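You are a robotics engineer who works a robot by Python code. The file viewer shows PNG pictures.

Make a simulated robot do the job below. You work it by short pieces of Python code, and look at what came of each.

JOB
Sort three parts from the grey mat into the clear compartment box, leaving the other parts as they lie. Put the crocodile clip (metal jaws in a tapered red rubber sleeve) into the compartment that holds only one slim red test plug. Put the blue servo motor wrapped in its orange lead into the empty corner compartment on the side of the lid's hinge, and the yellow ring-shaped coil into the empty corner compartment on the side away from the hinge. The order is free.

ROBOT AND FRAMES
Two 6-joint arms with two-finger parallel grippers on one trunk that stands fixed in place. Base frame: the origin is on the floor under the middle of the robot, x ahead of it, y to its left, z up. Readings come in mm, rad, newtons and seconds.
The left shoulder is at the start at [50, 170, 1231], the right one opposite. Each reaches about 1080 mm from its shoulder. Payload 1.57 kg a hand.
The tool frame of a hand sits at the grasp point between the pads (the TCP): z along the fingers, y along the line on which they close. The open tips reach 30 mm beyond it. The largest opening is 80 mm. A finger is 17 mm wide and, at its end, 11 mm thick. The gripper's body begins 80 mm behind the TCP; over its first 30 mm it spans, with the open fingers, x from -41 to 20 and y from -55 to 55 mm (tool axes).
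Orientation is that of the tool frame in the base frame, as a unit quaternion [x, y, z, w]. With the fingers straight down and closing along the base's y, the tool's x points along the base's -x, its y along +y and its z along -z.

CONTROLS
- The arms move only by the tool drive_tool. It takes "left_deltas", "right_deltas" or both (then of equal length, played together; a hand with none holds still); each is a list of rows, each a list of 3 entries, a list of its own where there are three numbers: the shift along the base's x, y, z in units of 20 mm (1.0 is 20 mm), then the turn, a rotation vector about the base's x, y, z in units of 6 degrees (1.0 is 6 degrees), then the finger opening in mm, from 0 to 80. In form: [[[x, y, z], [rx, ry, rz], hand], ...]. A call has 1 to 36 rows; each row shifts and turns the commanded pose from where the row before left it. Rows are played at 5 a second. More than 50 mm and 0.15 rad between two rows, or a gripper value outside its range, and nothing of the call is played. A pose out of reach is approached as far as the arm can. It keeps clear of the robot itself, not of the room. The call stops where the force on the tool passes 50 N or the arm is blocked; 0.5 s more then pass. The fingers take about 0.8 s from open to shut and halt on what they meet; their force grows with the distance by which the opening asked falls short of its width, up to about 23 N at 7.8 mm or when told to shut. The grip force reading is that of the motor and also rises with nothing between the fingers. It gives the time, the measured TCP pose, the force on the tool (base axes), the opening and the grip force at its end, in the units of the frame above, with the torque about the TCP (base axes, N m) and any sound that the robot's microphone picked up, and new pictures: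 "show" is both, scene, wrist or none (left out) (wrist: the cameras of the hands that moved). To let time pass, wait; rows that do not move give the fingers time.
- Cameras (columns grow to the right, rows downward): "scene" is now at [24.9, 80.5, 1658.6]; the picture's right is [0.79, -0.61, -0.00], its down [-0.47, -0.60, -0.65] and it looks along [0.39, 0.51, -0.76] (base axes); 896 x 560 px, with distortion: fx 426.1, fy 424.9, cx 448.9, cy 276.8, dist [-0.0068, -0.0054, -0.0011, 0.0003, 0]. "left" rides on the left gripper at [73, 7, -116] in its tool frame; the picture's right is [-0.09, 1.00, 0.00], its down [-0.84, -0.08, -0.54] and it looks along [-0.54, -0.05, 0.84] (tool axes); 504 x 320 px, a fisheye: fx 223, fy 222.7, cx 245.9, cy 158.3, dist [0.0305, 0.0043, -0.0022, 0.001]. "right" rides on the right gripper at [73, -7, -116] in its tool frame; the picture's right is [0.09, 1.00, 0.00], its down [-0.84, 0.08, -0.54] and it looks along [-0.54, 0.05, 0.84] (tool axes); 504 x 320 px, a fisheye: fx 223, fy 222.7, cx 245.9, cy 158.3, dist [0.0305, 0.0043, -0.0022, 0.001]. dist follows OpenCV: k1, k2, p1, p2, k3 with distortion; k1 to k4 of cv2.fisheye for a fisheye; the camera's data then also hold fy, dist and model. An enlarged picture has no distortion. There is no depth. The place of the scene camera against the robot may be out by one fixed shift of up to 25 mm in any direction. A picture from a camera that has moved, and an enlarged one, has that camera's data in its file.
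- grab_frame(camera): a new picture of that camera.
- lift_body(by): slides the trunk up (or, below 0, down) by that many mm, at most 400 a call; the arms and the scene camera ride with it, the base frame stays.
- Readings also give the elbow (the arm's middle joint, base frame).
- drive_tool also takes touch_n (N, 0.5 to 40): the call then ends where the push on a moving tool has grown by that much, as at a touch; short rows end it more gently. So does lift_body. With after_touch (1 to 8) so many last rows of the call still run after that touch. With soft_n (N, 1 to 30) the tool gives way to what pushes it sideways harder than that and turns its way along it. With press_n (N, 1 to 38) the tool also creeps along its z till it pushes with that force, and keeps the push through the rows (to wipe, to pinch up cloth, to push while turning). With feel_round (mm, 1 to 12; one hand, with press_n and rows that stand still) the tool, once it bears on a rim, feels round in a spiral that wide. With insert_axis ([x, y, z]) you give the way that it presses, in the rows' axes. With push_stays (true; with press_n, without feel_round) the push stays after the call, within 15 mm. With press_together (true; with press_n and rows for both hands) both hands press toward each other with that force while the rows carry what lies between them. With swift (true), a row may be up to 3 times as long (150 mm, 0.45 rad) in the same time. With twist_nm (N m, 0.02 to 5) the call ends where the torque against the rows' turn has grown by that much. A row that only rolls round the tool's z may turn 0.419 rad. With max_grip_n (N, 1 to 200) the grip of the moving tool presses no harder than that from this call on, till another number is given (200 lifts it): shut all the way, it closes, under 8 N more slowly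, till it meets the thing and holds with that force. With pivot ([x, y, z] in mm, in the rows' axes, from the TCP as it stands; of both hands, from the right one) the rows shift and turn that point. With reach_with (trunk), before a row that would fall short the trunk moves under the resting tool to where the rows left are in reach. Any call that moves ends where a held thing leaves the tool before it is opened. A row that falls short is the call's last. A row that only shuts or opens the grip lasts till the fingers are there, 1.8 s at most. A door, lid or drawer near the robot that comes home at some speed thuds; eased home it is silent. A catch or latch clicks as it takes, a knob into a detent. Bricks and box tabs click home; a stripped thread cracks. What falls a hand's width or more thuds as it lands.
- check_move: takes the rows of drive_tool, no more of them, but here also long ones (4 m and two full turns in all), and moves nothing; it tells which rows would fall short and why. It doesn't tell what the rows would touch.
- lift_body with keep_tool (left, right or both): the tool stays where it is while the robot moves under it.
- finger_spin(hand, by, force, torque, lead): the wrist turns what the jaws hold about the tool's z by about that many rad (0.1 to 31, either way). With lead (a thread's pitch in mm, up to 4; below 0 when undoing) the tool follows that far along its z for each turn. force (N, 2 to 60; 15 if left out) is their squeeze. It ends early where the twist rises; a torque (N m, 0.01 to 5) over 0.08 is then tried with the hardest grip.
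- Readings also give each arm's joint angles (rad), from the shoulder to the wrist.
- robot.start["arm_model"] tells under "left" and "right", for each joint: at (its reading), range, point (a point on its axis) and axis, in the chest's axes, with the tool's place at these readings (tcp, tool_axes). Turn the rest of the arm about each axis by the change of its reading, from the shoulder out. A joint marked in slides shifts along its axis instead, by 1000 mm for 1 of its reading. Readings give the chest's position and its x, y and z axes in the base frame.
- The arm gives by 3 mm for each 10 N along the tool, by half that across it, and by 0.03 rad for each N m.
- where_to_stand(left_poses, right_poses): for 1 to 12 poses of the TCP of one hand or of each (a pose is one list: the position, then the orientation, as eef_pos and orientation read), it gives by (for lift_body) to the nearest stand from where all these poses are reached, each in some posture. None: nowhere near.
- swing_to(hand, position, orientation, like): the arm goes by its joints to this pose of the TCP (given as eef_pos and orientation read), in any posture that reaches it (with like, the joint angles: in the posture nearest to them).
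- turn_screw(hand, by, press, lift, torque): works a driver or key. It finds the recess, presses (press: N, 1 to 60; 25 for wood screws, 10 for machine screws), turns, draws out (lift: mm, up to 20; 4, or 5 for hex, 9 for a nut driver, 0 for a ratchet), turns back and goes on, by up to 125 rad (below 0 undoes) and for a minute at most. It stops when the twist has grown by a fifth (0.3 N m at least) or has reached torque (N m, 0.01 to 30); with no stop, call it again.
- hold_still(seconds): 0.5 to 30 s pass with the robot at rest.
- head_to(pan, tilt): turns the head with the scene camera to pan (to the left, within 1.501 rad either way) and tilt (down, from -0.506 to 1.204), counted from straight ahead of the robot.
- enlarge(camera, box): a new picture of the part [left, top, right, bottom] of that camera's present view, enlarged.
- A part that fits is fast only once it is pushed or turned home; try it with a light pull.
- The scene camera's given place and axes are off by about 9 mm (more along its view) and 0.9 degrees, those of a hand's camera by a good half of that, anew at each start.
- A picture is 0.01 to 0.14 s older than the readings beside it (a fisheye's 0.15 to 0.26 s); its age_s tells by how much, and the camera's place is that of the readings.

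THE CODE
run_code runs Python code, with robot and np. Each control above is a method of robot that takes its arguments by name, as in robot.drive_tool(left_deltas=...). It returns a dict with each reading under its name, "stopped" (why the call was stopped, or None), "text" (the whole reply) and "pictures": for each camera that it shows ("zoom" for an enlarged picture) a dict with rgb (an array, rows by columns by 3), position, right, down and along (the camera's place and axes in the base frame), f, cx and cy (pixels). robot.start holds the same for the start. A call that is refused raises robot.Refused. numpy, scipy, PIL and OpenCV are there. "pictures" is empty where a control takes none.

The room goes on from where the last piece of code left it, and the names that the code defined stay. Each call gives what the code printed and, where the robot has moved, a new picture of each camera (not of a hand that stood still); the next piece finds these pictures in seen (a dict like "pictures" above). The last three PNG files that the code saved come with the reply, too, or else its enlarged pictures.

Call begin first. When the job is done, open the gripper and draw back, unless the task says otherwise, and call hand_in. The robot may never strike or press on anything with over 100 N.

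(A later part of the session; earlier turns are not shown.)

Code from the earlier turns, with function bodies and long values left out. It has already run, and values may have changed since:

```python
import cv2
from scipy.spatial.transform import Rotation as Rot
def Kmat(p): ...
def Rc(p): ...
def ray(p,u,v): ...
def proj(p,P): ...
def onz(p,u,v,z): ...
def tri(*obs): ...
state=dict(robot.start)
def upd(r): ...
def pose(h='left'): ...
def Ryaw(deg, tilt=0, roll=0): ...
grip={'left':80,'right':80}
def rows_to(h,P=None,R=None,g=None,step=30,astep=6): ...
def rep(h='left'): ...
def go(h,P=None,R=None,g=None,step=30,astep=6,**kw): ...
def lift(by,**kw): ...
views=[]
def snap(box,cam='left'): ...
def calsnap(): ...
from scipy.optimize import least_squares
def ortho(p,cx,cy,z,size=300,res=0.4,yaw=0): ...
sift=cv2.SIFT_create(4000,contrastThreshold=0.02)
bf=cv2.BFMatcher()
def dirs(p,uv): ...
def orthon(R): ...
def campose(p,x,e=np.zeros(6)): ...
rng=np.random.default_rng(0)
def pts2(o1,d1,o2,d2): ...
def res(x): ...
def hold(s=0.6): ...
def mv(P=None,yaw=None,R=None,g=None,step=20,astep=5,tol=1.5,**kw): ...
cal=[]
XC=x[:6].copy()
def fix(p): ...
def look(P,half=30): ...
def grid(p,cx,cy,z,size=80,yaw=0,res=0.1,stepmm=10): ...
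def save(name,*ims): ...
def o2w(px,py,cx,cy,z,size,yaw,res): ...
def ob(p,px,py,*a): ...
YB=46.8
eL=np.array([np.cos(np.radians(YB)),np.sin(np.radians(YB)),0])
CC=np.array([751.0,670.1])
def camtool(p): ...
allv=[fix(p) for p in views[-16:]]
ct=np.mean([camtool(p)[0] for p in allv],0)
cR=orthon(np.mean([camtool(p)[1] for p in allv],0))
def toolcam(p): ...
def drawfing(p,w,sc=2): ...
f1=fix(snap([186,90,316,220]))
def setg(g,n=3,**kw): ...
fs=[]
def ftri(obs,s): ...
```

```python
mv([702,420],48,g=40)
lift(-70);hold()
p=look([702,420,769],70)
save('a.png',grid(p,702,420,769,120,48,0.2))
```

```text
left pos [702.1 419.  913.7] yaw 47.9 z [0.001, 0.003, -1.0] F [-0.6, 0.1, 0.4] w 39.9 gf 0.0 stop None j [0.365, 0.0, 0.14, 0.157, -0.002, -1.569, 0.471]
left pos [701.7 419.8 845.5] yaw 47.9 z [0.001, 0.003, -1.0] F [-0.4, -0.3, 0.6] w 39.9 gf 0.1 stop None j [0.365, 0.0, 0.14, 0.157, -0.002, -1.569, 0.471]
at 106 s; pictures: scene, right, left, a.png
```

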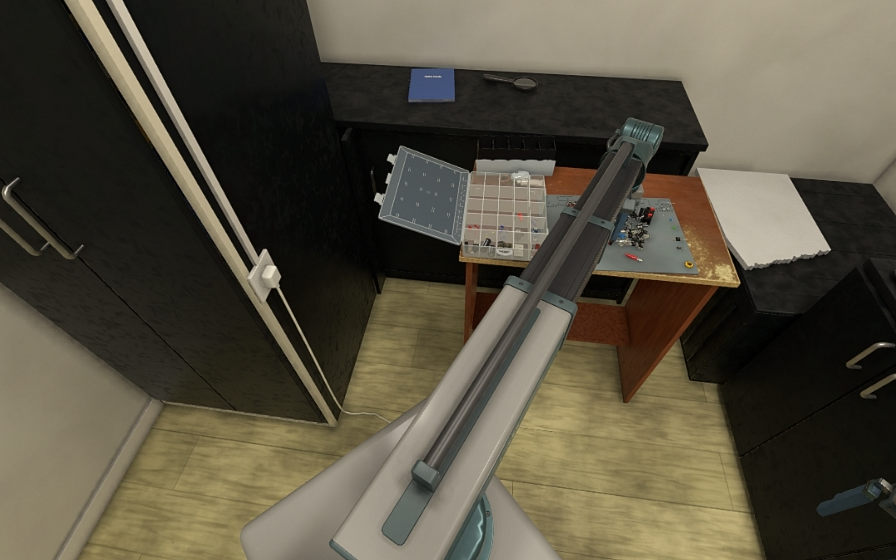

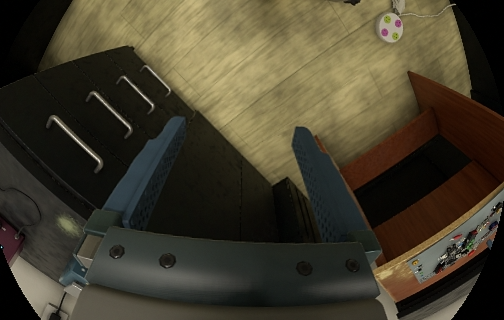

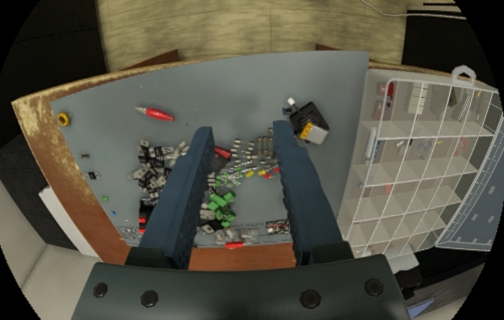

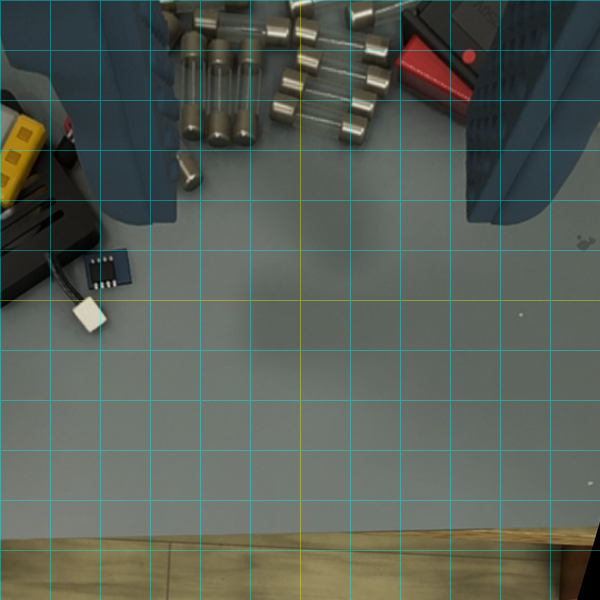

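```python
setg(16)
lift(-35);hold()
for i in range(8):
    r=lift(-4,touch_n=2.5)
    hold(0.6); print('   ',state['left_eef_pos'],state['left_ft_force'],state['chest position'])
    if r['stopped'] or state['left_ft_force'][2]>2: print(r['text']);break
p=look([702,420,769],50)
save('a.png',drawfing(p,state['left_width']))
```

```text
w 16.2 gf 0.0 None
left pos [701.6 419.8 808.4] yaw 47.9 z [0.001, 0.003, -1.0] F [0.1, 1.1, 1.0] w 16.2 gf 0.2 stop None j [0.365, 0.0, 0.14, 0.157, -0.002, -1.569, 0.471]
left pos [701.2 418.9 806.3] yaw 47.9 z [-0.001, 0.002, -1.0] F [-0.2, 0.1, 0.3] w 16.2 gf 0.0 stop None j [0.365, 0.0, 0.141, 0.157, -0.002, -1.569, 0.471]
    [701.2, 418.9, 806.3] [-0.8, 0.6, -0.4] [0.5, 0.2, 1026.0]
left pos [701.9 419.5 802.3] yaw 47.9 z [-0.001, 0.002, -1.0] F [-0.4, 0.6, 0.4] w 16.2 gf 0.1 stop None j [0.365, 0.0, 0.141, 0.157, -0.002, -1.569, 0.471]
    [702.0, 419.3, 802.3] [0.6, -0.2, 0.3] [0.4, -0.9, 1022.6]
left pos [702.3 419.3 797.1] yaw 47.9 z [-0.001, 0.002, -1.0] F [-0.5, 0.2, 0.2] w 16.2 gf 0.0 stop None j [0.365, 0.0, 0.141, 0.157, -0.002, -1.569, 0.471]
    [702.4, 419.3, 797.1] [0.3, 0.1, -0.9] [1.4, -0.1, 1018.5]
left pos [702.1 419.4 793. ] yaw 47.9 z [-0.001, 0.002, -1.0] F [-0.2, 0.3, 0.7] w 16.2 gf 0.0 stop None j [0.365, 0.0, 0.14, 0.157, -0.002, -1.569, 0.471]
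    [702.0, 419.5, 793.2] [-0.3, 0.4, 0.1] [0.5, 1.2, 1013.3]
left pos [702.6 420.5 788.6] yaw 47.9 z [-0.001, 0.002, -1.0] F [-0.5, -0.2, -0.4] w 16.2 gf 0.0 stop None j [0.365, 0.0, 0.141, 0.157, -0.002, -1.569, 0.471]
    [702.6, 420.4, 788.7] [0.1, 0.8, 0.5] [2.0, 0.9, 1010.6]
left pos [701.1 419.7 785.7] yaw 47.9 z [-0.001, 0.002, -1.0] F [0.1, 0.2, -0.5] w 16.2 gf 0.2 stop None j [0.365, 0.0, 0.14, 0.157, -0.002, -1.569, 0.471]
    [701.1, 419.7, 785.8] [0.4, 0.4, 1.6] [1.8, 0.6, 1006.1]
left pos [703.3 419.6 783. ] yaw 47.9 z [-0.001, 0.002, -1.0] F [-0.3, 0.6, 0.0] w 16.2 gf 0.1 stop the force on the tool changed by as much as was asked; the commanded pose is now the measured one j [0.365, 0.0, 0.141, 0.157, -0.002, -1.571, 0.471]
    [703.1, 419.6, 782.9] [1.7, 0.6, 8.2] [-0.1, -0.5, 1003.2]
clock: 119.8
left_eef_pos: [703.3, 419.6, 783.0]
left_orientation: [-0.406, 0.914, 0.001, 0.0]
left_ft_force: [-0.3, 0.6, 0.0]
left_wrist_torque: [-0.03, -0.01, 0.0]
left_width: 16.2
left_grasp_force: 0.1
left_joint angles: [0.365, 0.0, 0.141, 0.157, -0.002, -1.571, 0.471]
left_elbow: [608.1, 380.2, 1005.3]
right_eef_pos: [522.6, -185.2, 783.1]
right_orientation: [0.0, 1.0, 0.0, -0.001]
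right_ft_force: [1.0, -0.8, 0.0]
right_wrist_torque: [-0.03, 0.04, 0.01]
right_width: 80.1
right_grasp_force: 0.0
right_joint angles: [0.035, 0.0, 0.016, 0.056, 0.0, -1.573, -0.035]
right_elbow: [420.5, -182.5, 1003.8]
trunk travel left (down, up): [-509.0, 461.0]
chest position: [1.3, 0.2, 1004.1]
chest axes: [[1.0, 0.0, -0.0012], [0.0, 1.0, -0.0004], [0.0012, 0.0004, 1.0]]
head pan, tilt: [0.915, 0.869]
stopped: the force on the tool changed by as much as was asked; the commanded pose is now the measured one
at 120 s; pictures: scene, right, left, a.png
```

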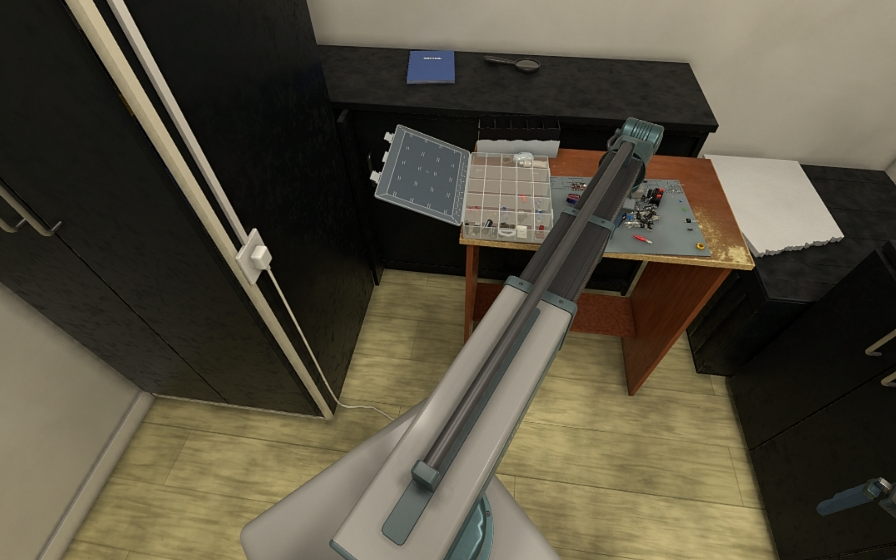

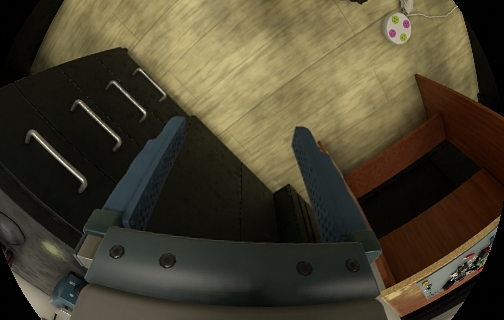

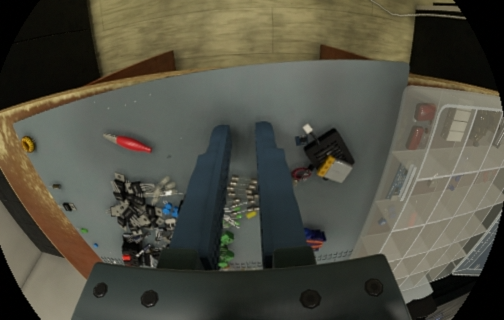

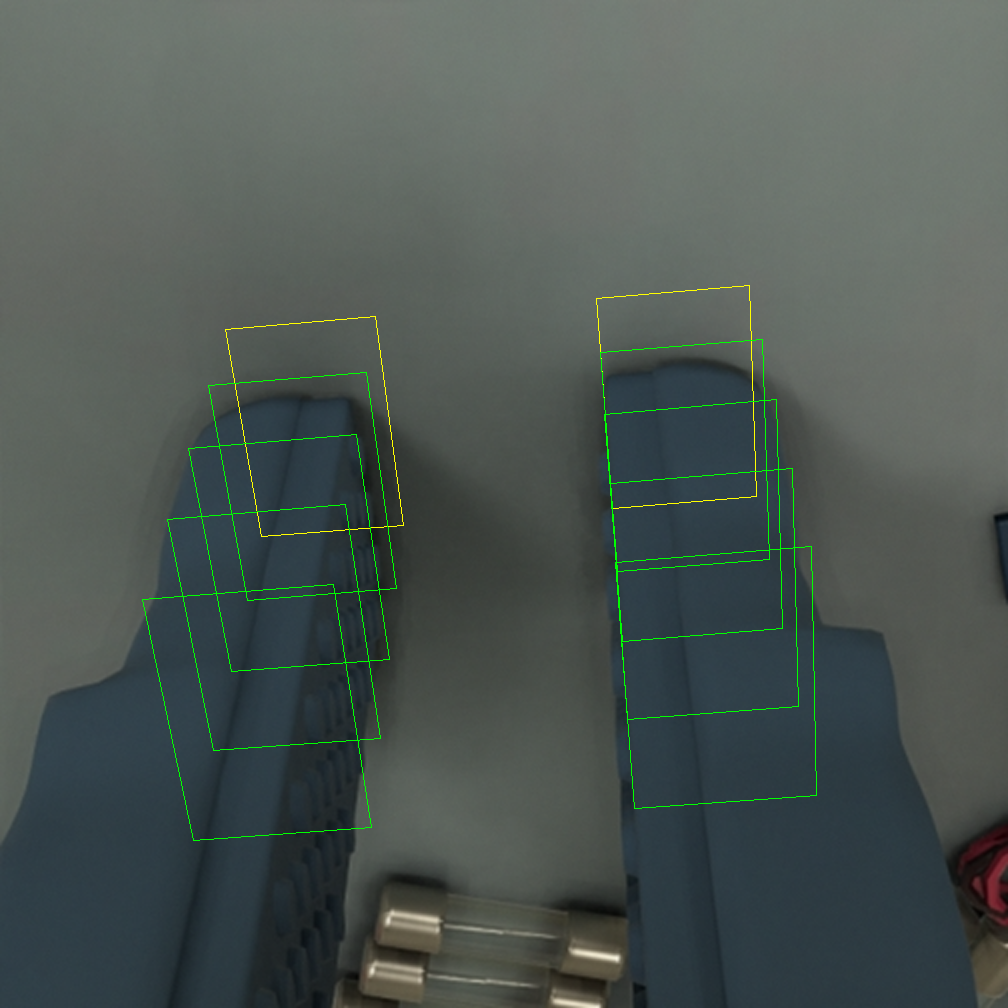

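```python
ZT=786.0
lift(50);hold()
c0=fix(snap([90,60,250,220]))
mv([762,356],24,g=40)
c1=look([762,356,769],45)
mv([762,356],-66)
c2=look([762,356,769],45)
mv([762,356],114)
c3=look([762,356,769],45)
save('a.png',*[grid(s,762,356,766,80,24,0.16) for s in (c0,c1,c2,c3)])
save('b.png',*[s['rgb'] for s in (c0,c1,c2,c3)])
```

```text
left pos [702.4 418.4 833.8] yaw 47.9 z [-0.001, 0.002, -1.0] F [-0.7, 0.2, 0.7] w 16.0 gf 0.1 stop None j [0.365, 0.0, 0.141, 0.157, -0.002, -1.571, 0.471]
left pos [762.7 356.  832.7] yaw 24.1 z [-0.002, -0.0, -1.0] F [-0.2, 0.2, 0.8] w 40.1 gf 0.0 stop None j [0.255, 0.0, 0.161, 0.176, 0.0, -1.573, 0.166]
left pos [761.9 356.8 833.1] yaw -66.3 z [-0.002, -0.003, -1.0] F [-0.4, -0.1, 0.6] w 40.1 gf 0.0 stop None j [0.257, 0.0, 0.161, 0.175, 0.003, -1.573, -1.414]
CHECK left hand would fall short: row 19, 20, 21, 22, 23, 24, 25, 26, 27, 28, 29, 30, 31, 32, 33, 34 (row 19: joint 6 at its end (1 is at the shoulder); short by 1.0 mm and 0.052 rad; another posture of the arm reaches the last pose; with reach_with the robot looks for a place from which the rows are in reach)
at 130 s; pictures: scene, right, left, a.png
```

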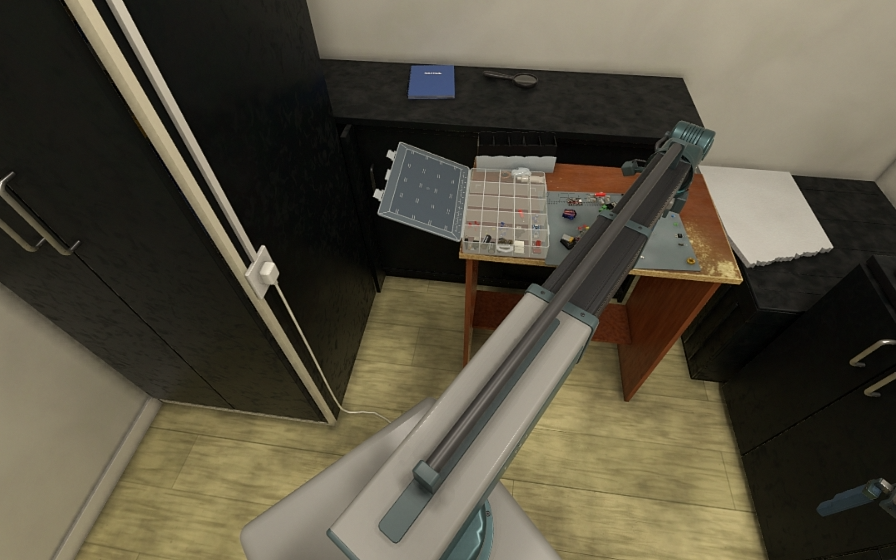

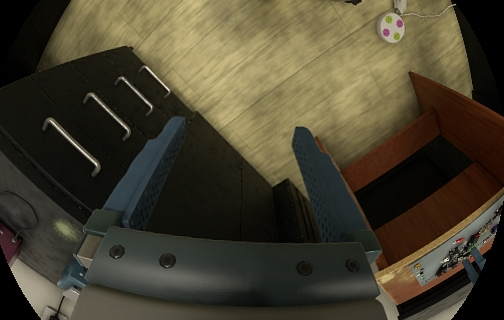

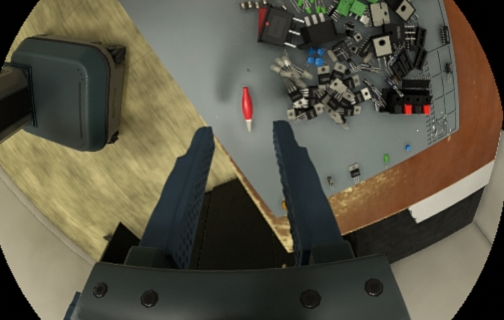

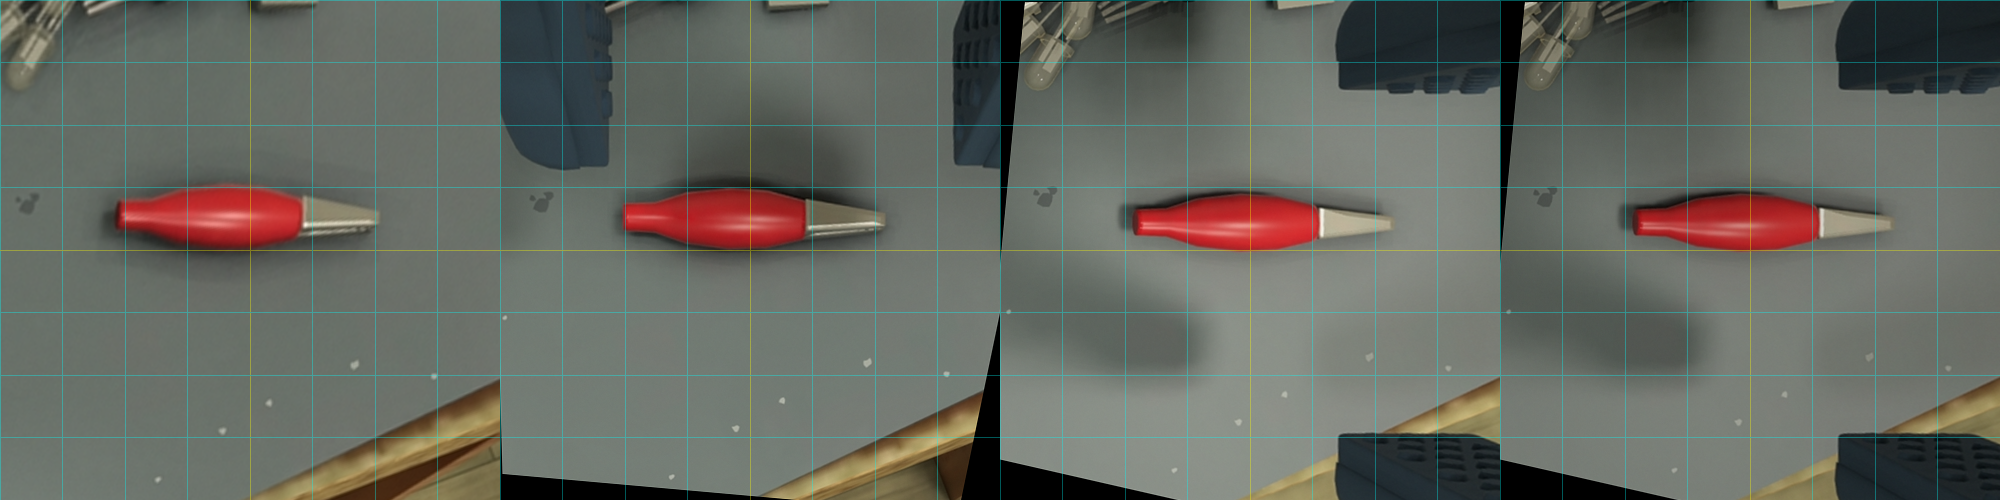

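```python
a=(762,356,766,80,24,0.16)
for n,p0,p1,p2 in [('speck',(354,365),(867,362),(1369,357)),('speck',(269,403),(782,400),(1285,394)),('speck',(222,431),(735,429),(1238,422)),('stain',(27,203),(541,202),(1045,197)),('tail',(119,214),(625,217),(1138,222)),('tip',(379,217),(885,220),(1392,224)),('sleeve end',(302,216),(806,219),(1317,223))]:
    print(n,tri(ob(c0,*p0,*a),ob(c1,p1[0]-500,p1[1],*a),ob(c2,p2[0]-1000,p2[1],*a)))
```

```text
speck (array([753.8, 331.6, 763.9]), [1.2, 0.1, 1.1])
speck (array([742.7, 341.6, 763.7]), [1.3, 0.1, 1.2])
speck (array([735.4, 346.7, 763.6]), [1.3, 0.1, 1.2])
stain (array([755.9, 390.3, 764.3]), [1.5, 0.2, 1.4])
tail (array([758. , 376. , 768.4]), [1.5, 0.2, 1.4])
tip (array([774.5, 338.4, 767.7]), [1.1, 0.3, 0.8])
sleeve end (array([769.5, 349.7, 768.1]), [1.1, 0.2, 1.0])
at 130 s; pictures: none, as the robot has not moved
```

```python
lift(15);hold()
mv([800,450],-45,g=80); calsnap()
mv([840,420],45); calsnap()
mv([750,510],45); calsnap()
mv([780,460],135); calsnap()
lift(170);hold(); calsnap()
mv([850,380],45); calsnap()
mv([720,530],45); calsnap()
mv([720,400],45); calsnap()
mv([830,520],45); calsnap()
mv([780,440],-45); calsnap()
def matchall(V,cx,cy,z,size=300):
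    F=[]
    for p in V:
        im,u,v,P=ortho(fix(p),cx,cy,z,size)
        kp,de=sift.detectAndCompute(cv2.cvtColor(im,cv2.COLOR_RGB2GRAY),None)
        pts=np.array([k.pt for k in kp],np.float32)
        uu=cv2.remap(u.astype(np.float32),pts[None,:,0],pts[None,:,1],cv2.INTER_LINEAR)[0]
        vv=cv2.remap(v.astype(np.float32),pts[None,:,0],pts[None,:,1],cv2.INTER_LINEAR)[0]
        F.append((pts,de,np.c_[uu,vv]))
    Ms=[]
    for i in range(len(V)):
        for j in range(i+1,len(V)):
            ms=[a for a,b in bf.knnMatch(F[i][1],F[j][1],k=2) if a.distance<0.65*b.distance and np.linalg.norm(F[i][0][a.queryIdx]-F[j][0][a.trainIdx])<30]
            if len(ms)<20: continue
            a=np.array([F[i][2][a.queryIdx] for a in ms]);b=np.array([F[j][2][a.trainIdx] for a in ms])
            k=rng.permutation(len(a))[:50]; Ms.append((i,j,dirs(V[i],a[k]),dirs(V[j],b[k])))
    return Ms
Ms=matchall(cal,780,450,770);N=len(cal)
sol=least_squares(res,np.r_[XC,np.zeros(6*N)],max_nfev=25)
x=sol.x;print(x[:6]);print(x[6:].reshape(-1,6));print(np.median(np.abs(sol.fun)))
C=[campose(p,x,x[6+6*i:12+6*i]) for i,p in enumerate(cal)]
zz=np.concatenate([pts2(C[i][0],a@C[i][1].T,C[j][0],b@C[j][1].T)[0][:,2] for i,j,a,b in Ms]);print(np.percentile(zz,[5,10,25,50,75]))
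```

```text
left pos [763.  357.6 848.6] yaw -66.3 z [-0.002, -0.003, -1.0] F [-0.2, -0.3, 0.0] w 40.1 gf 0.1 stop None j [0.258, 0.0, 0.161, 0.175, 0.003, -1.573, -1.414]
left pos [800.7 450.  847.4] yaw -44.6 z [0.0, 0.0, -1.0] F [-0.9, 0.2, 0.3] w 79.9 gf 0.1 stop None j [0.356, 0.0, 0.194, 0.208, -0.002, -1.571, -1.136]
left pos [839.8 421.  847.2] yaw 44.9 z [-0.003, 0.001, -1.0] F [0.5, 0.5, -0.2] w 79.9 gf 0.1 stop None j [0.307, 0.0, 0.208, 0.22, -0.002, -1.571, 0.476]
left pos [751.1 511.  848.1] yaw 44.9 z [-0.003, 0.001, -1.0] F [-0.4, -0.7, 0.2] w 79.9 gf 0.0 stop None j [0.452, 0.0, 0.183, 0.195, -0.002, -1.571, 0.332]
left pos [781.  459.  847.8] yaw 134.8 z [0.0, 0.011, -1.0] F [0.0, -0.3, 0.0] w 79.9 gf 0.1 stop None j [0.375, 0.0, 0.185, 0.197, -0.009, -1.566, 1.977]
left pos [ 779.8  458.5 1017.7] yaw 134.8 z [0.0, 0.011, -1.0] F [0.3, 0.5, 0.3] w 79.9 gf 0.1 stop None j [0.375, 0.0, 0.185, 0.197, -0.009, -1.566, 1.977]
left pos [ 850.3  379.2 1018. ] yaw 45.3 z [-0.007, -0.005, -1.0] F [0.2, 0.2, 0.5] w 79.9 gf 0.1 stop None j [0.258, 0.0, 0.208, 0.218, 0.005, -1.58, 0.534]
left pos [ 718.9  529.  1017.2] yaw 44.8 z [0.003, 0.003, -1.0] F [0.1, 0.8, -0.4] w 79.9 gf 0.1 stop None j [0.492, 0.0, 0.173, 0.183, -0.003, -1.566, 0.291]
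left pos [ 719.1  400.  1017.2] yaw 45.4 z [-0.004, -0.002, -1.0] F [0.4, -0.2, -0.1] w 79.9 gf 0.0 stop None j [0.332, 0.0, 0.148, 0.159, -0.002, -1.574, 0.461]
left pos [ 829.3  518.7 1016.6] yaw 44.9 z [-0.002, 0.006, -1.0] F [0.5, 0.5, -0.2] w 79.9 gf 0.1 stop None j [0.421, 0.0, 0.222, 0.23, -0.005, -1.571, 0.363]
left pos [ 780.   440.2 1018. ] yaw -44.9 z [-0.004, -0.005, -1.0] F [0.5, -0.4, -0.1] w 79.9 gf 0.1 stop None j [0.356, 0.0, 0.185, 0.194, 0.002, -1.576, -1.14]
[ 2.8  4.5  2.4  1.9 -3.9 -4.2]
[[-0.1  0.2  0.3 -0.4 -1.2  1.7]
 [ 0.1 -0.9 -0.3 -1.   0.3  0.7]
 [ 0.2 -0.5  0.3 -0.5 -0.6  0.7]
 [ 0.8  0.8 -0.1 -0.1  0.1 -0.8]
 [ 0.2  0.5  0.5  1.  -0.   0. ]
 [ 0.3  0.3 -0.4  0.4  0.3  0.5]
 [ 0.4  0.1 -0.1  0.1  0.1  1. ]
 [ 0.3  0.3  0.9  0.2 -0.2 -0.8]
 [-0.7 -0.8  0.8 -1.3  0.6  0.9]
 [-0.5  0.5  0.6  2.  -0.2  0.3]
 [ 0.9 -0.7  0.8  0.1 -0.   0.3]
 [-0.4 -0.2  0.1  0.5 -0.1 -0.4]
 [-0.6 -0.  -0.5  1.4 -0.8 -0.9]
 [ 0.2  0.1  0.3  0.3  0.7 -0.4]
 [-0.3  0.1 -0.7  0.3 -0.4  0. ]
 [ 0.   1.  -1.7 -1.6  1.2 -1.2]
 [-1.  -0.9 -0.3 -0.5  1.3 -1.2]
 [ 0.2  0.1 -0.5 -0.1 -0.1 -0.2]]
0.32526231201452555
[764.1 765.2 766.5 768.8 771.7]
at 169 s; pictures: scene, right, left, 241_zoom.png, 248_zoom.png, 252_zoom.png
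```

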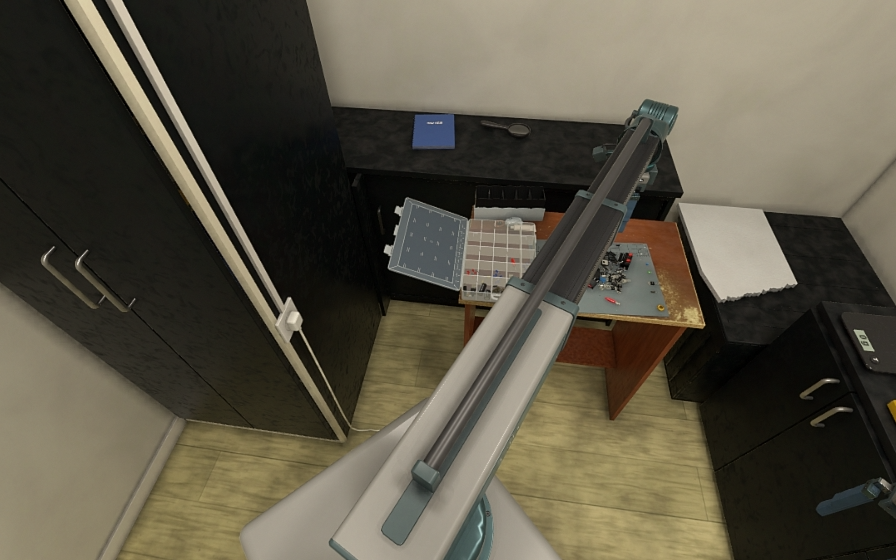

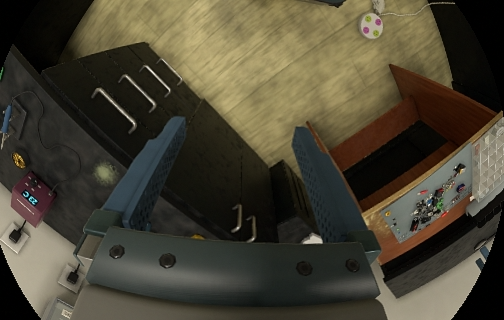

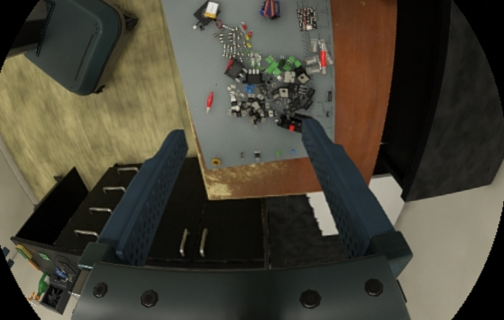

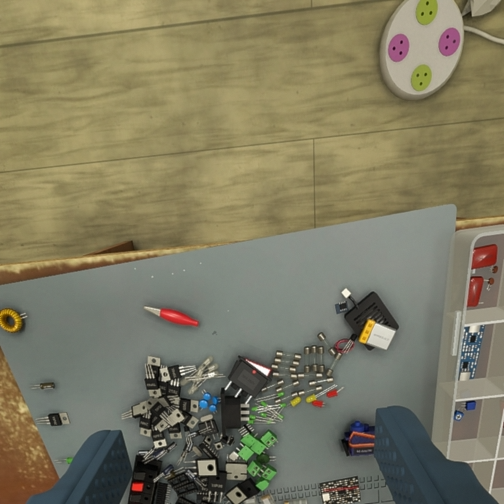

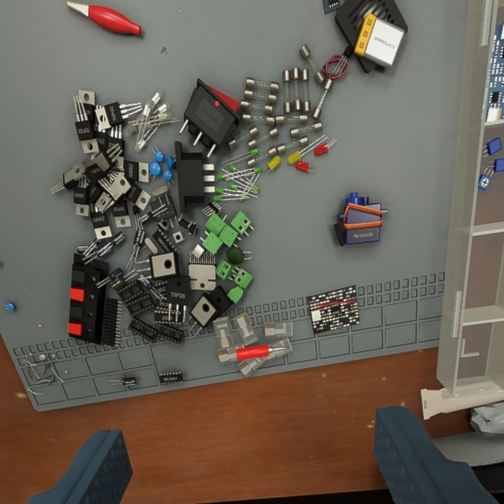

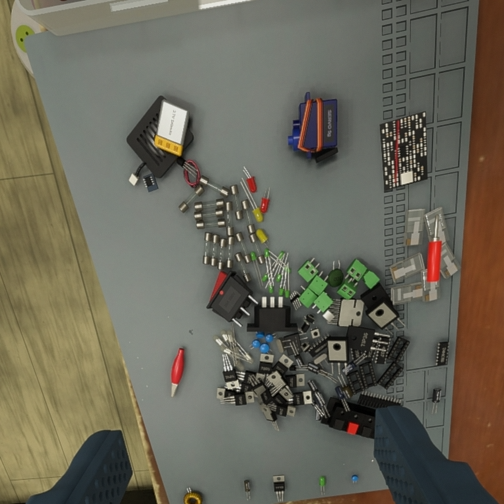

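```python
Xold=XC.copy(); XC=x[:6].copy()
allv=[fix(p) for p in cal]
ct=np.mean([camtool(p)[0] for p in allv],0); cR=orthon(np.mean([camtool(p)[1] for p in allv],0)); print(ct)
print('tip +y',ftri([(779,210),(1646-1008,222),(495,235)],1))
print('tip -y',ftri([(114,266),(1258-1008,254),(389,243)],-1))
ZM=764.5
def toz(z,**kw):
    for i in range(2):
        d=z-state['left_eef_pos'][2]
        if abs(d)<1.2 and i>0: break
        r=upd(robot.lift_body(by=float(d),**kw)); st=r['stopped']; hold(0.6)
        if st: print('STOPPED',st); break
        if abs(d)<30: break
    rep()
mv([848,268],-43,g=40)
toz(835)
k1=look([848,268,768],35)
mv([848,268],47)
k2=look([848,268,768],35)
save('a.png',*[grid(s,848,268,770,60,47,0.1) for s in (k1,k2)])
```

```text
[  67.8    8.6 -117.4]
tip +y (array([ 7.3,  0.8, 21.1]), [0.1, 0.1, 0.1])
tip -y (array([ 7.2, -1.7, 21.4]), [0.0, 0.0, 0.0])
left pos [ 849.1  268.6 1016.5] yaw -43.4 z [0.0, 0.0, -1.0] F [0.5, -0.8, 0.8] w 39.8 gf 0.0 stop None j [0.124, 0.0, 0.197, 0.206, 0.0, -1.569, -0.881]
left pos [849.2 268.7 835.1] yaw -43.4 z [0.0, 0.0, -1.0] F [0.5, 0.3, 0.0] w 39.8 gf 0.0 stop None j [0.122, 0.0, 0.197, 0.206, 0.0, -1.569, -0.88]
left pos [847.7 268.5 836. ] yaw 47.0 z [-0.008, -0.001, -1.0] F [-0.2, 0.6, 0.3] w 39.8 gf 0.2 stop None j [0.124, 0.0, 0.197, 0.206, 0.002, -1.578, 0.698]
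at 181 s; pictures: scene, right, left, a.png
```

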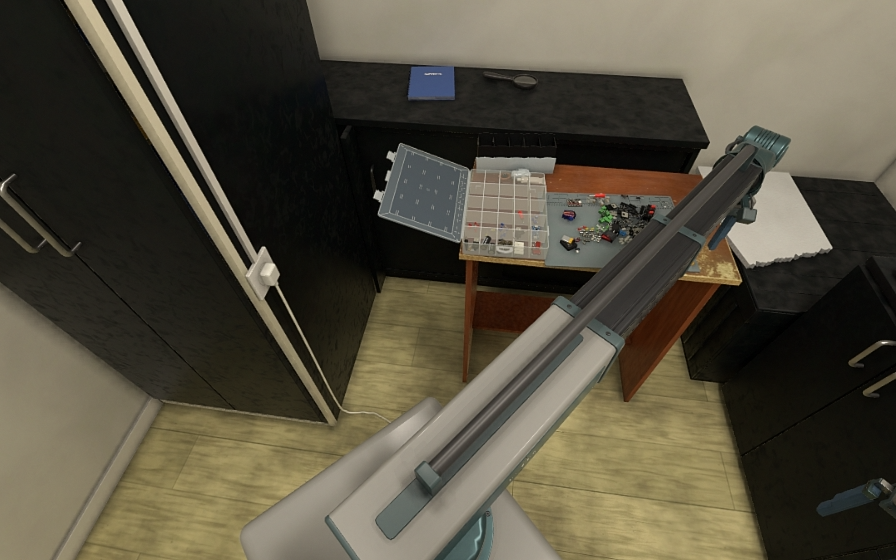

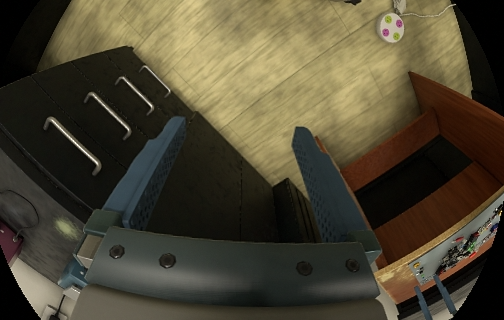

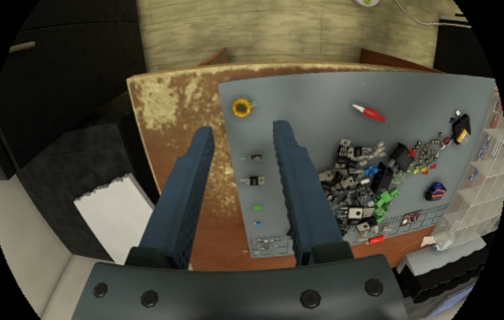

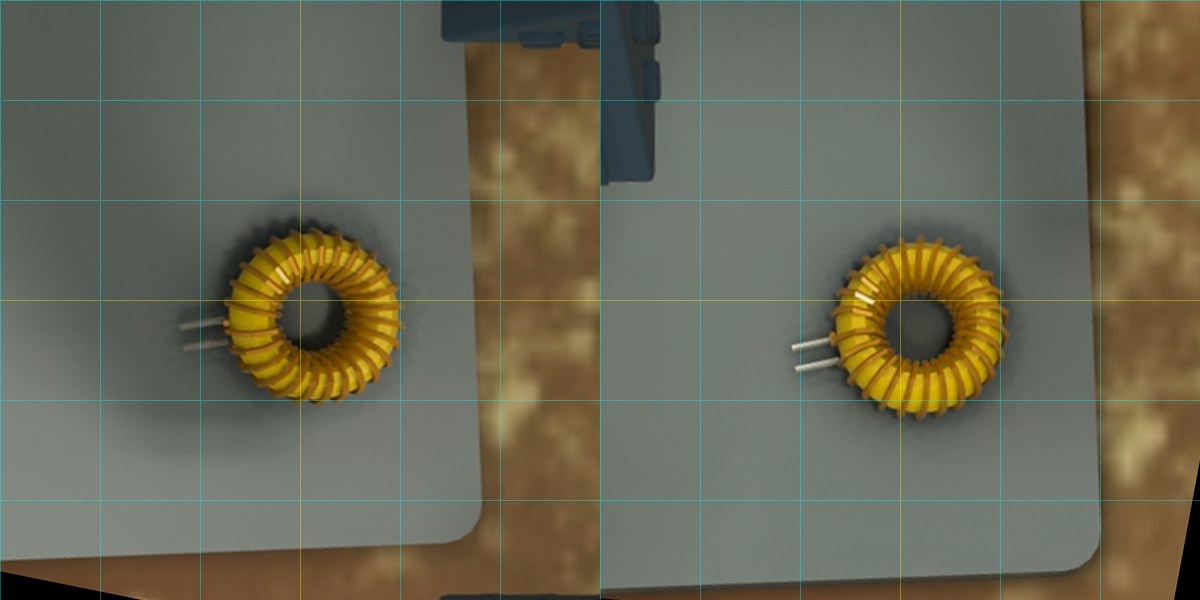

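```python
def toolview(half=40,c=(246,128)):
    return fix(snap([c[0]-half,c[1]-half,c[0]+half,c[1]+half]))
def tgrid(p,ztool,size=70,res=0.1):
    # metric view in the tool frame at a given tool z: up = -x tool (away from camera), left = +y tool
    t=toolcam(p); n=int(size/res); a=(np.arange(n)-n/2+0.5)*res
    U,V=np.meshgrid(a,a); P=np.stack([V,-U,np.full_like(U,ztool)],-1)
    q=(P-t['position'])@Rc(t)
    u=t['cx']+t['f']*q[...,0]/q[...,2]; v=t['cy']+t['f']*q[...,1]/q[...,2]
    im=cv2.remap(np.ascontiguousarray(p['rgb']),u.astype(np.float32),v.astype(np.float32),cv2.INTER_CUBIC)
    ov=im.copy()
    for k in range(-int(size/20),int(size/20)+1):
        b=int(n/2+k*10/res);col=(255,255,0) if k==0 else (0,255,255)
        cv2.line(ov,(b,0),(b,n),col,1);cv2.line(ov,(0,b),(n,b),col,1)
    return cv2.addWeighted(im,0.65,ov,0.35,0)
mv([848.4,265.3],-43.2,g=32,tol=1.0)
toz(800)
p=toolview()
save('a.png',tgrid(p,state['left_eef_pos'][2]-767.5))
```

```text
left pos [847.5 265.1 834.8] yaw -42.9 z [0.0, -0.004, -1.0] F [0.3, -0.3, 1.1] w 31.9 gf 0.0 stop None j [0.12, 0.0, 0.197, 0.204, 0.005, -1.571, -0.869]
left pos [847.9 265.6 797.9] yaw -43.4 z [-0.004, -0.005, -1.0] F [-0.2, -0.2, 0.2] w 31.9 gf 0.0 stop None j [0.12, 0.0, 0.197, 0.206, 0.005, -1.573, -0.878]
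at 190 s; pictures: scene, right, left, a.png
```

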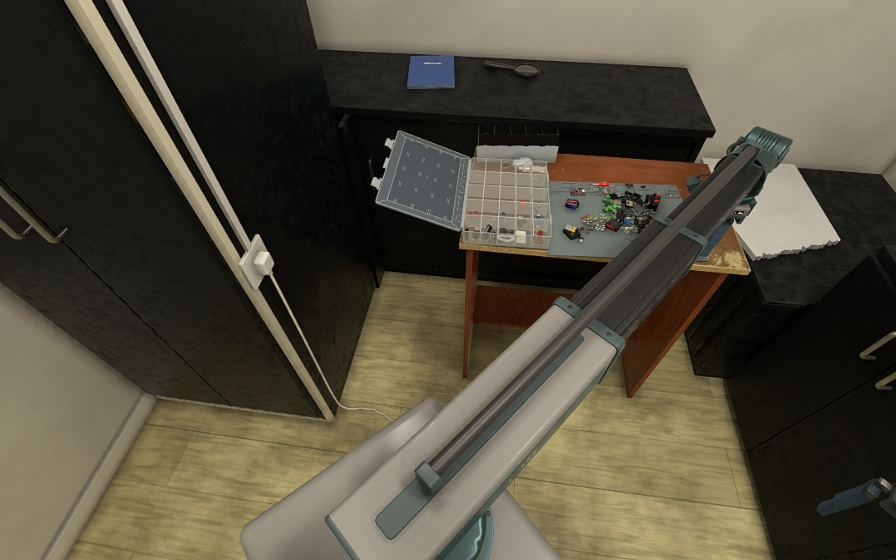

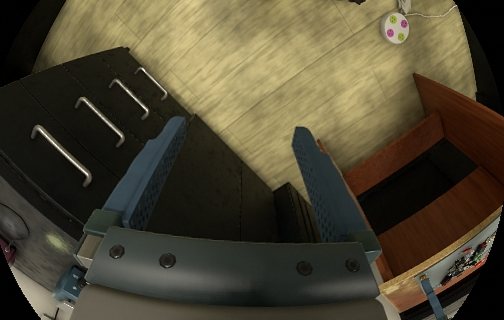

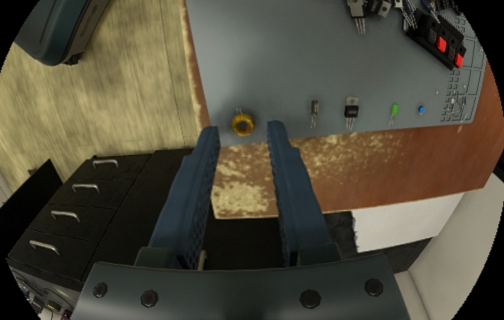

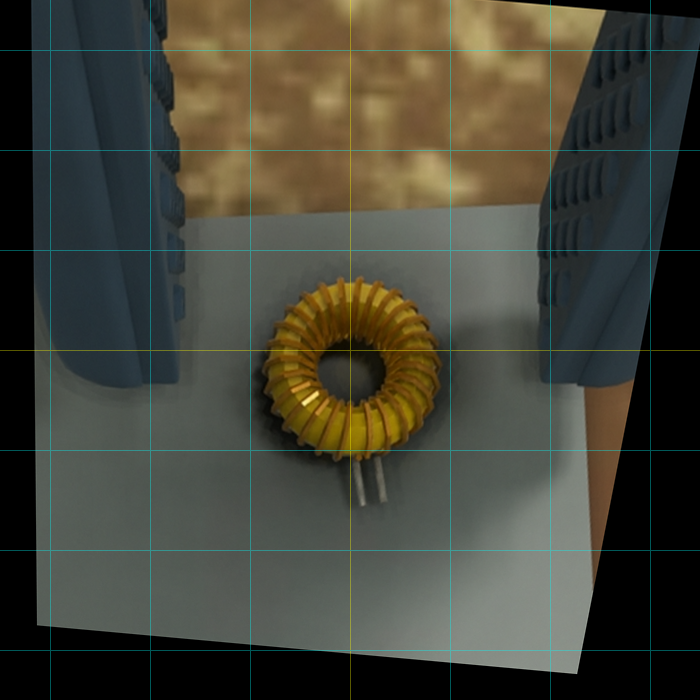

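```python
def nudge(dx,dy):
    # dx,dy in tool axes (mm)
    d=pose()[1].apply([dx,dy,0]); g=grip['left']
    r=upd(robot.drive_tool(left_deltas=[[[d[0]/20,d[1]/20,0],[0,0,0],g],[[0,0,0],[0,0,0],g]])); hold(0.6); rep()
def down(by,touch=2.5):
    r=upd(robot.lift_body(by=-float(by),touch_n=touch)); st=r['stopped']; hold(0.6); rep(); 
    if st: print('STOPPED',st)
    return st
nudge(1.5,0)
down(state['left_eef_pos'][2]-790)
down(max(0.5,state['left_eef_pos'][2]-787))
p=toolview()
save('a.png',tgrid(p,state['left_eef_pos'][2]-767.5))
```

```text
left pos [847.4 266.  799.3] yaw -43.4 z [-0.004, -0.005, -1.0] F [0.5, 0.0, 0.0] w 31.9 gf 0.1 stop None j [0.122, 0.0, 0.197, 0.204, 0.005, -1.573, -0.88]
left pos [847.7 266.5 789.9] yaw -43.4 z [-0.004, -0.005, -1.0] F [-0.6, 0.1, 0.0] w 31.9 gf 0.0 stop None j [0.12, 0.0, 0.197, 0.204, 0.005, -1.573, -0.878]
left pos [847.9 266.7 787. ] yaw -43.4 z [-0.004, -0.005, -1.0] F [0.2, -0.3, 0.1] w 31.9 gf 0.0 stop None j [0.12, 0.0, 0.197, 0.204, 0.005, -1.573, -0.878]
at 194 s; pictures: scene, right, left, a.png
```

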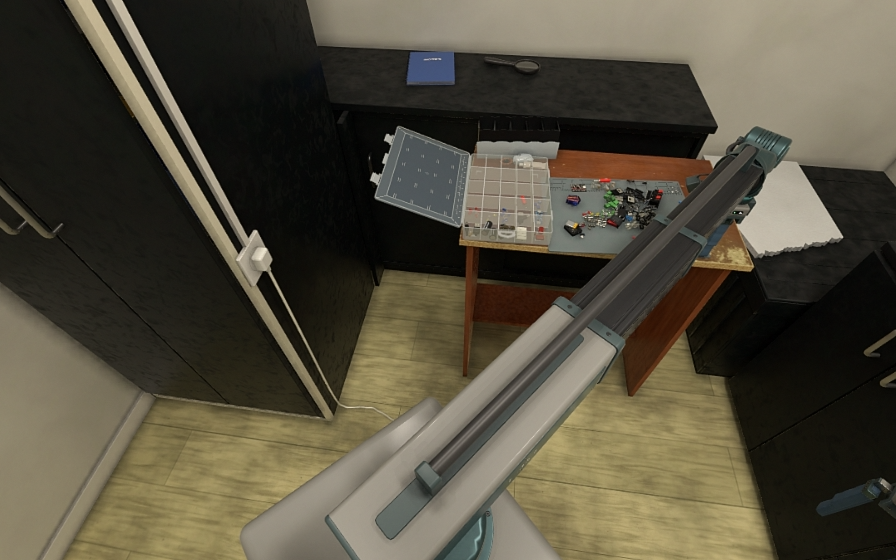

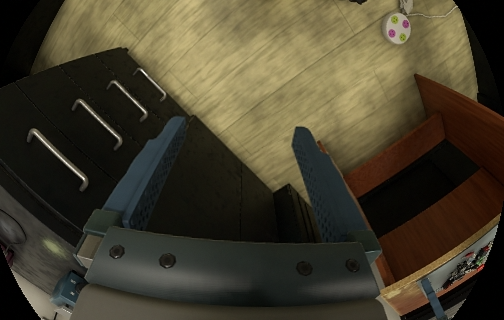

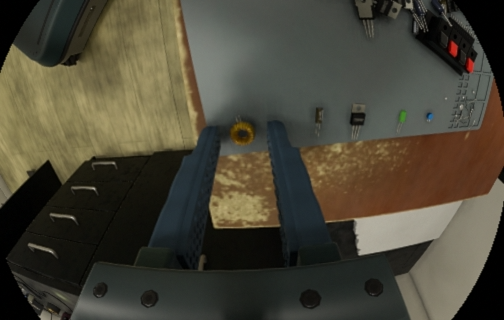

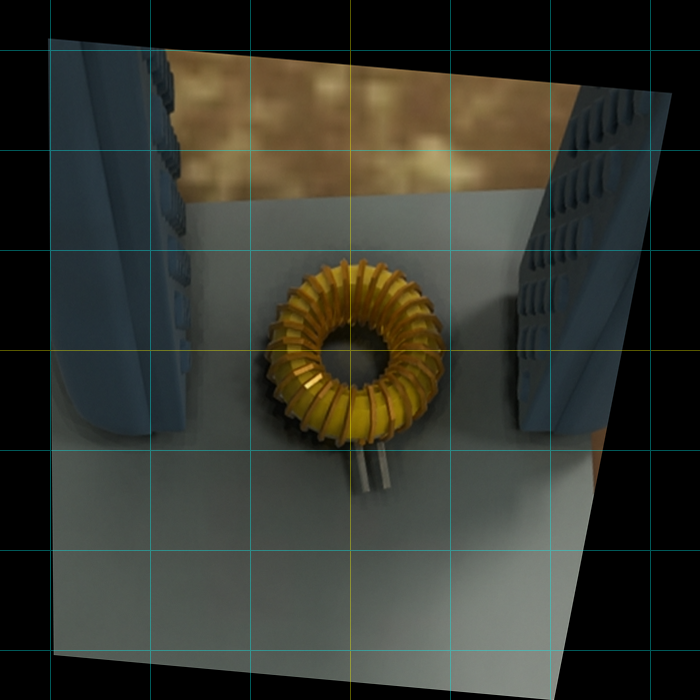

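```python
setg(0,n=8,max_grip_n=8)
p1=toolview()
lift(20);hold()
p2=toolview()
rep()
save('a.png',tgrid(p1,19.5),tgrid(p2,19.5))
```

```text
w 17.0 gf 6.7 None
left pos [848.  265.7 806.5] yaw -43.4 z [-0.002, 0.001, -1.0] F [0.2, -0.2, -0.3] w 17.0 gf 6.7 stop None j [0.12, 0.0, 0.197, 0.204, -0.002, -1.571, -0.876]
left pos [847.9 265.6 806.6] yaw -43.4 z [-0.002, 0.001, -1.0] F [-1.5, 0.6, -0.4] w 17.0 gf 6.2 stop None j [0.119, 0.0, 0.197, 0.204, -0.002, -1.571, -0.876]
at 199 s; pictures: scene, right, left, a.png
```

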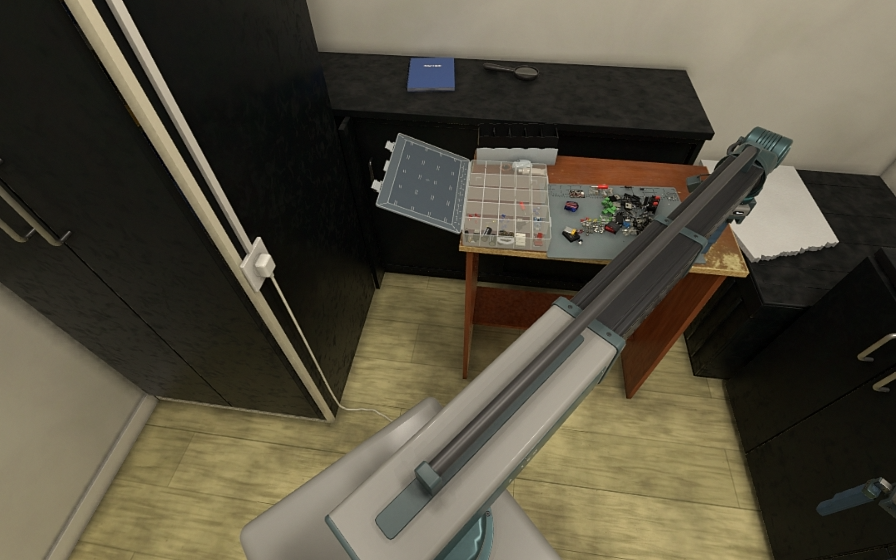

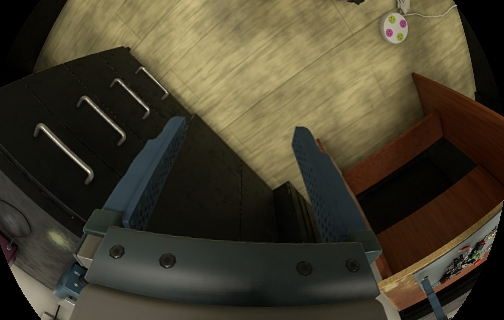

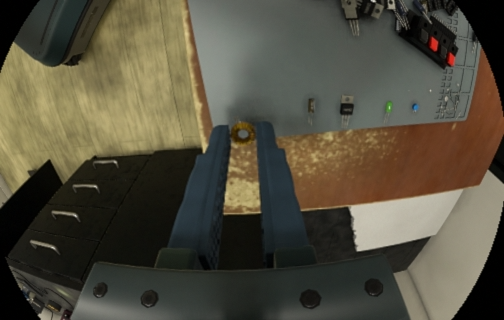

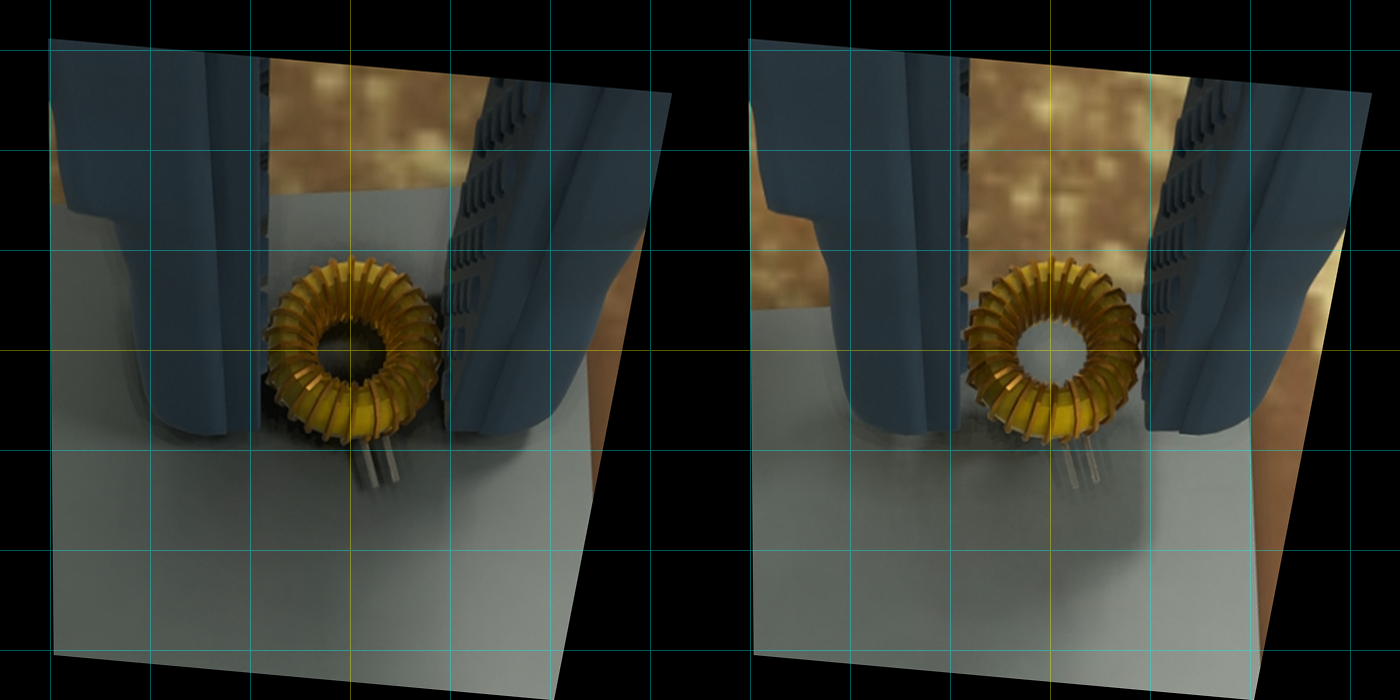

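```python
toz(870)
mv(CC-np.array([1.0,1.0]),-43.2,step=15)
q1=toolview(70,(246,110))
toz(835)
q2=toolview(60,(246,120))
save('a.png',tgrid(q1,q1['tcp'][2]-799,110,0.15),tgrid(q2,q2['tcp'][2]-799,110,0.15))
```

```text
left pos [846.7 266.8 870.4] yaw -43.4 z [-0.002, 0.001, -1.0] F [-0.5, 0.1, -0.4] w 17.0 gf 7.3 stop None j [0.12, 0.0, 0.197, 0.204, -0.002, -1.571, -0.878]
STOPPED stopped in row 27 (left hand): the held thing left the tool; the commanded pose is now the measured one
left pos [760.5 625.7 869.3] yaw -42.9 z [-0.006, -0.009, -1.0] F [-0.2, -0.1, -0.3] w 0.1 gf 0.0 stop None j [0.569, 0.0, 0.218, 0.225, 0.002, -1.578, -1.319]
left pos [760.5 623.7 835.8] yaw -42.9 z [-0.006, -0.009, -1.0] F [-0.5, 0.0, 0.4] w 0.1 gf 0.1 stop None j [0.569, 0.0, 0.218, 0.225, 0.002, -1.578, -1.319]
at 209 s; pictures: scene, right, left, a.png
```

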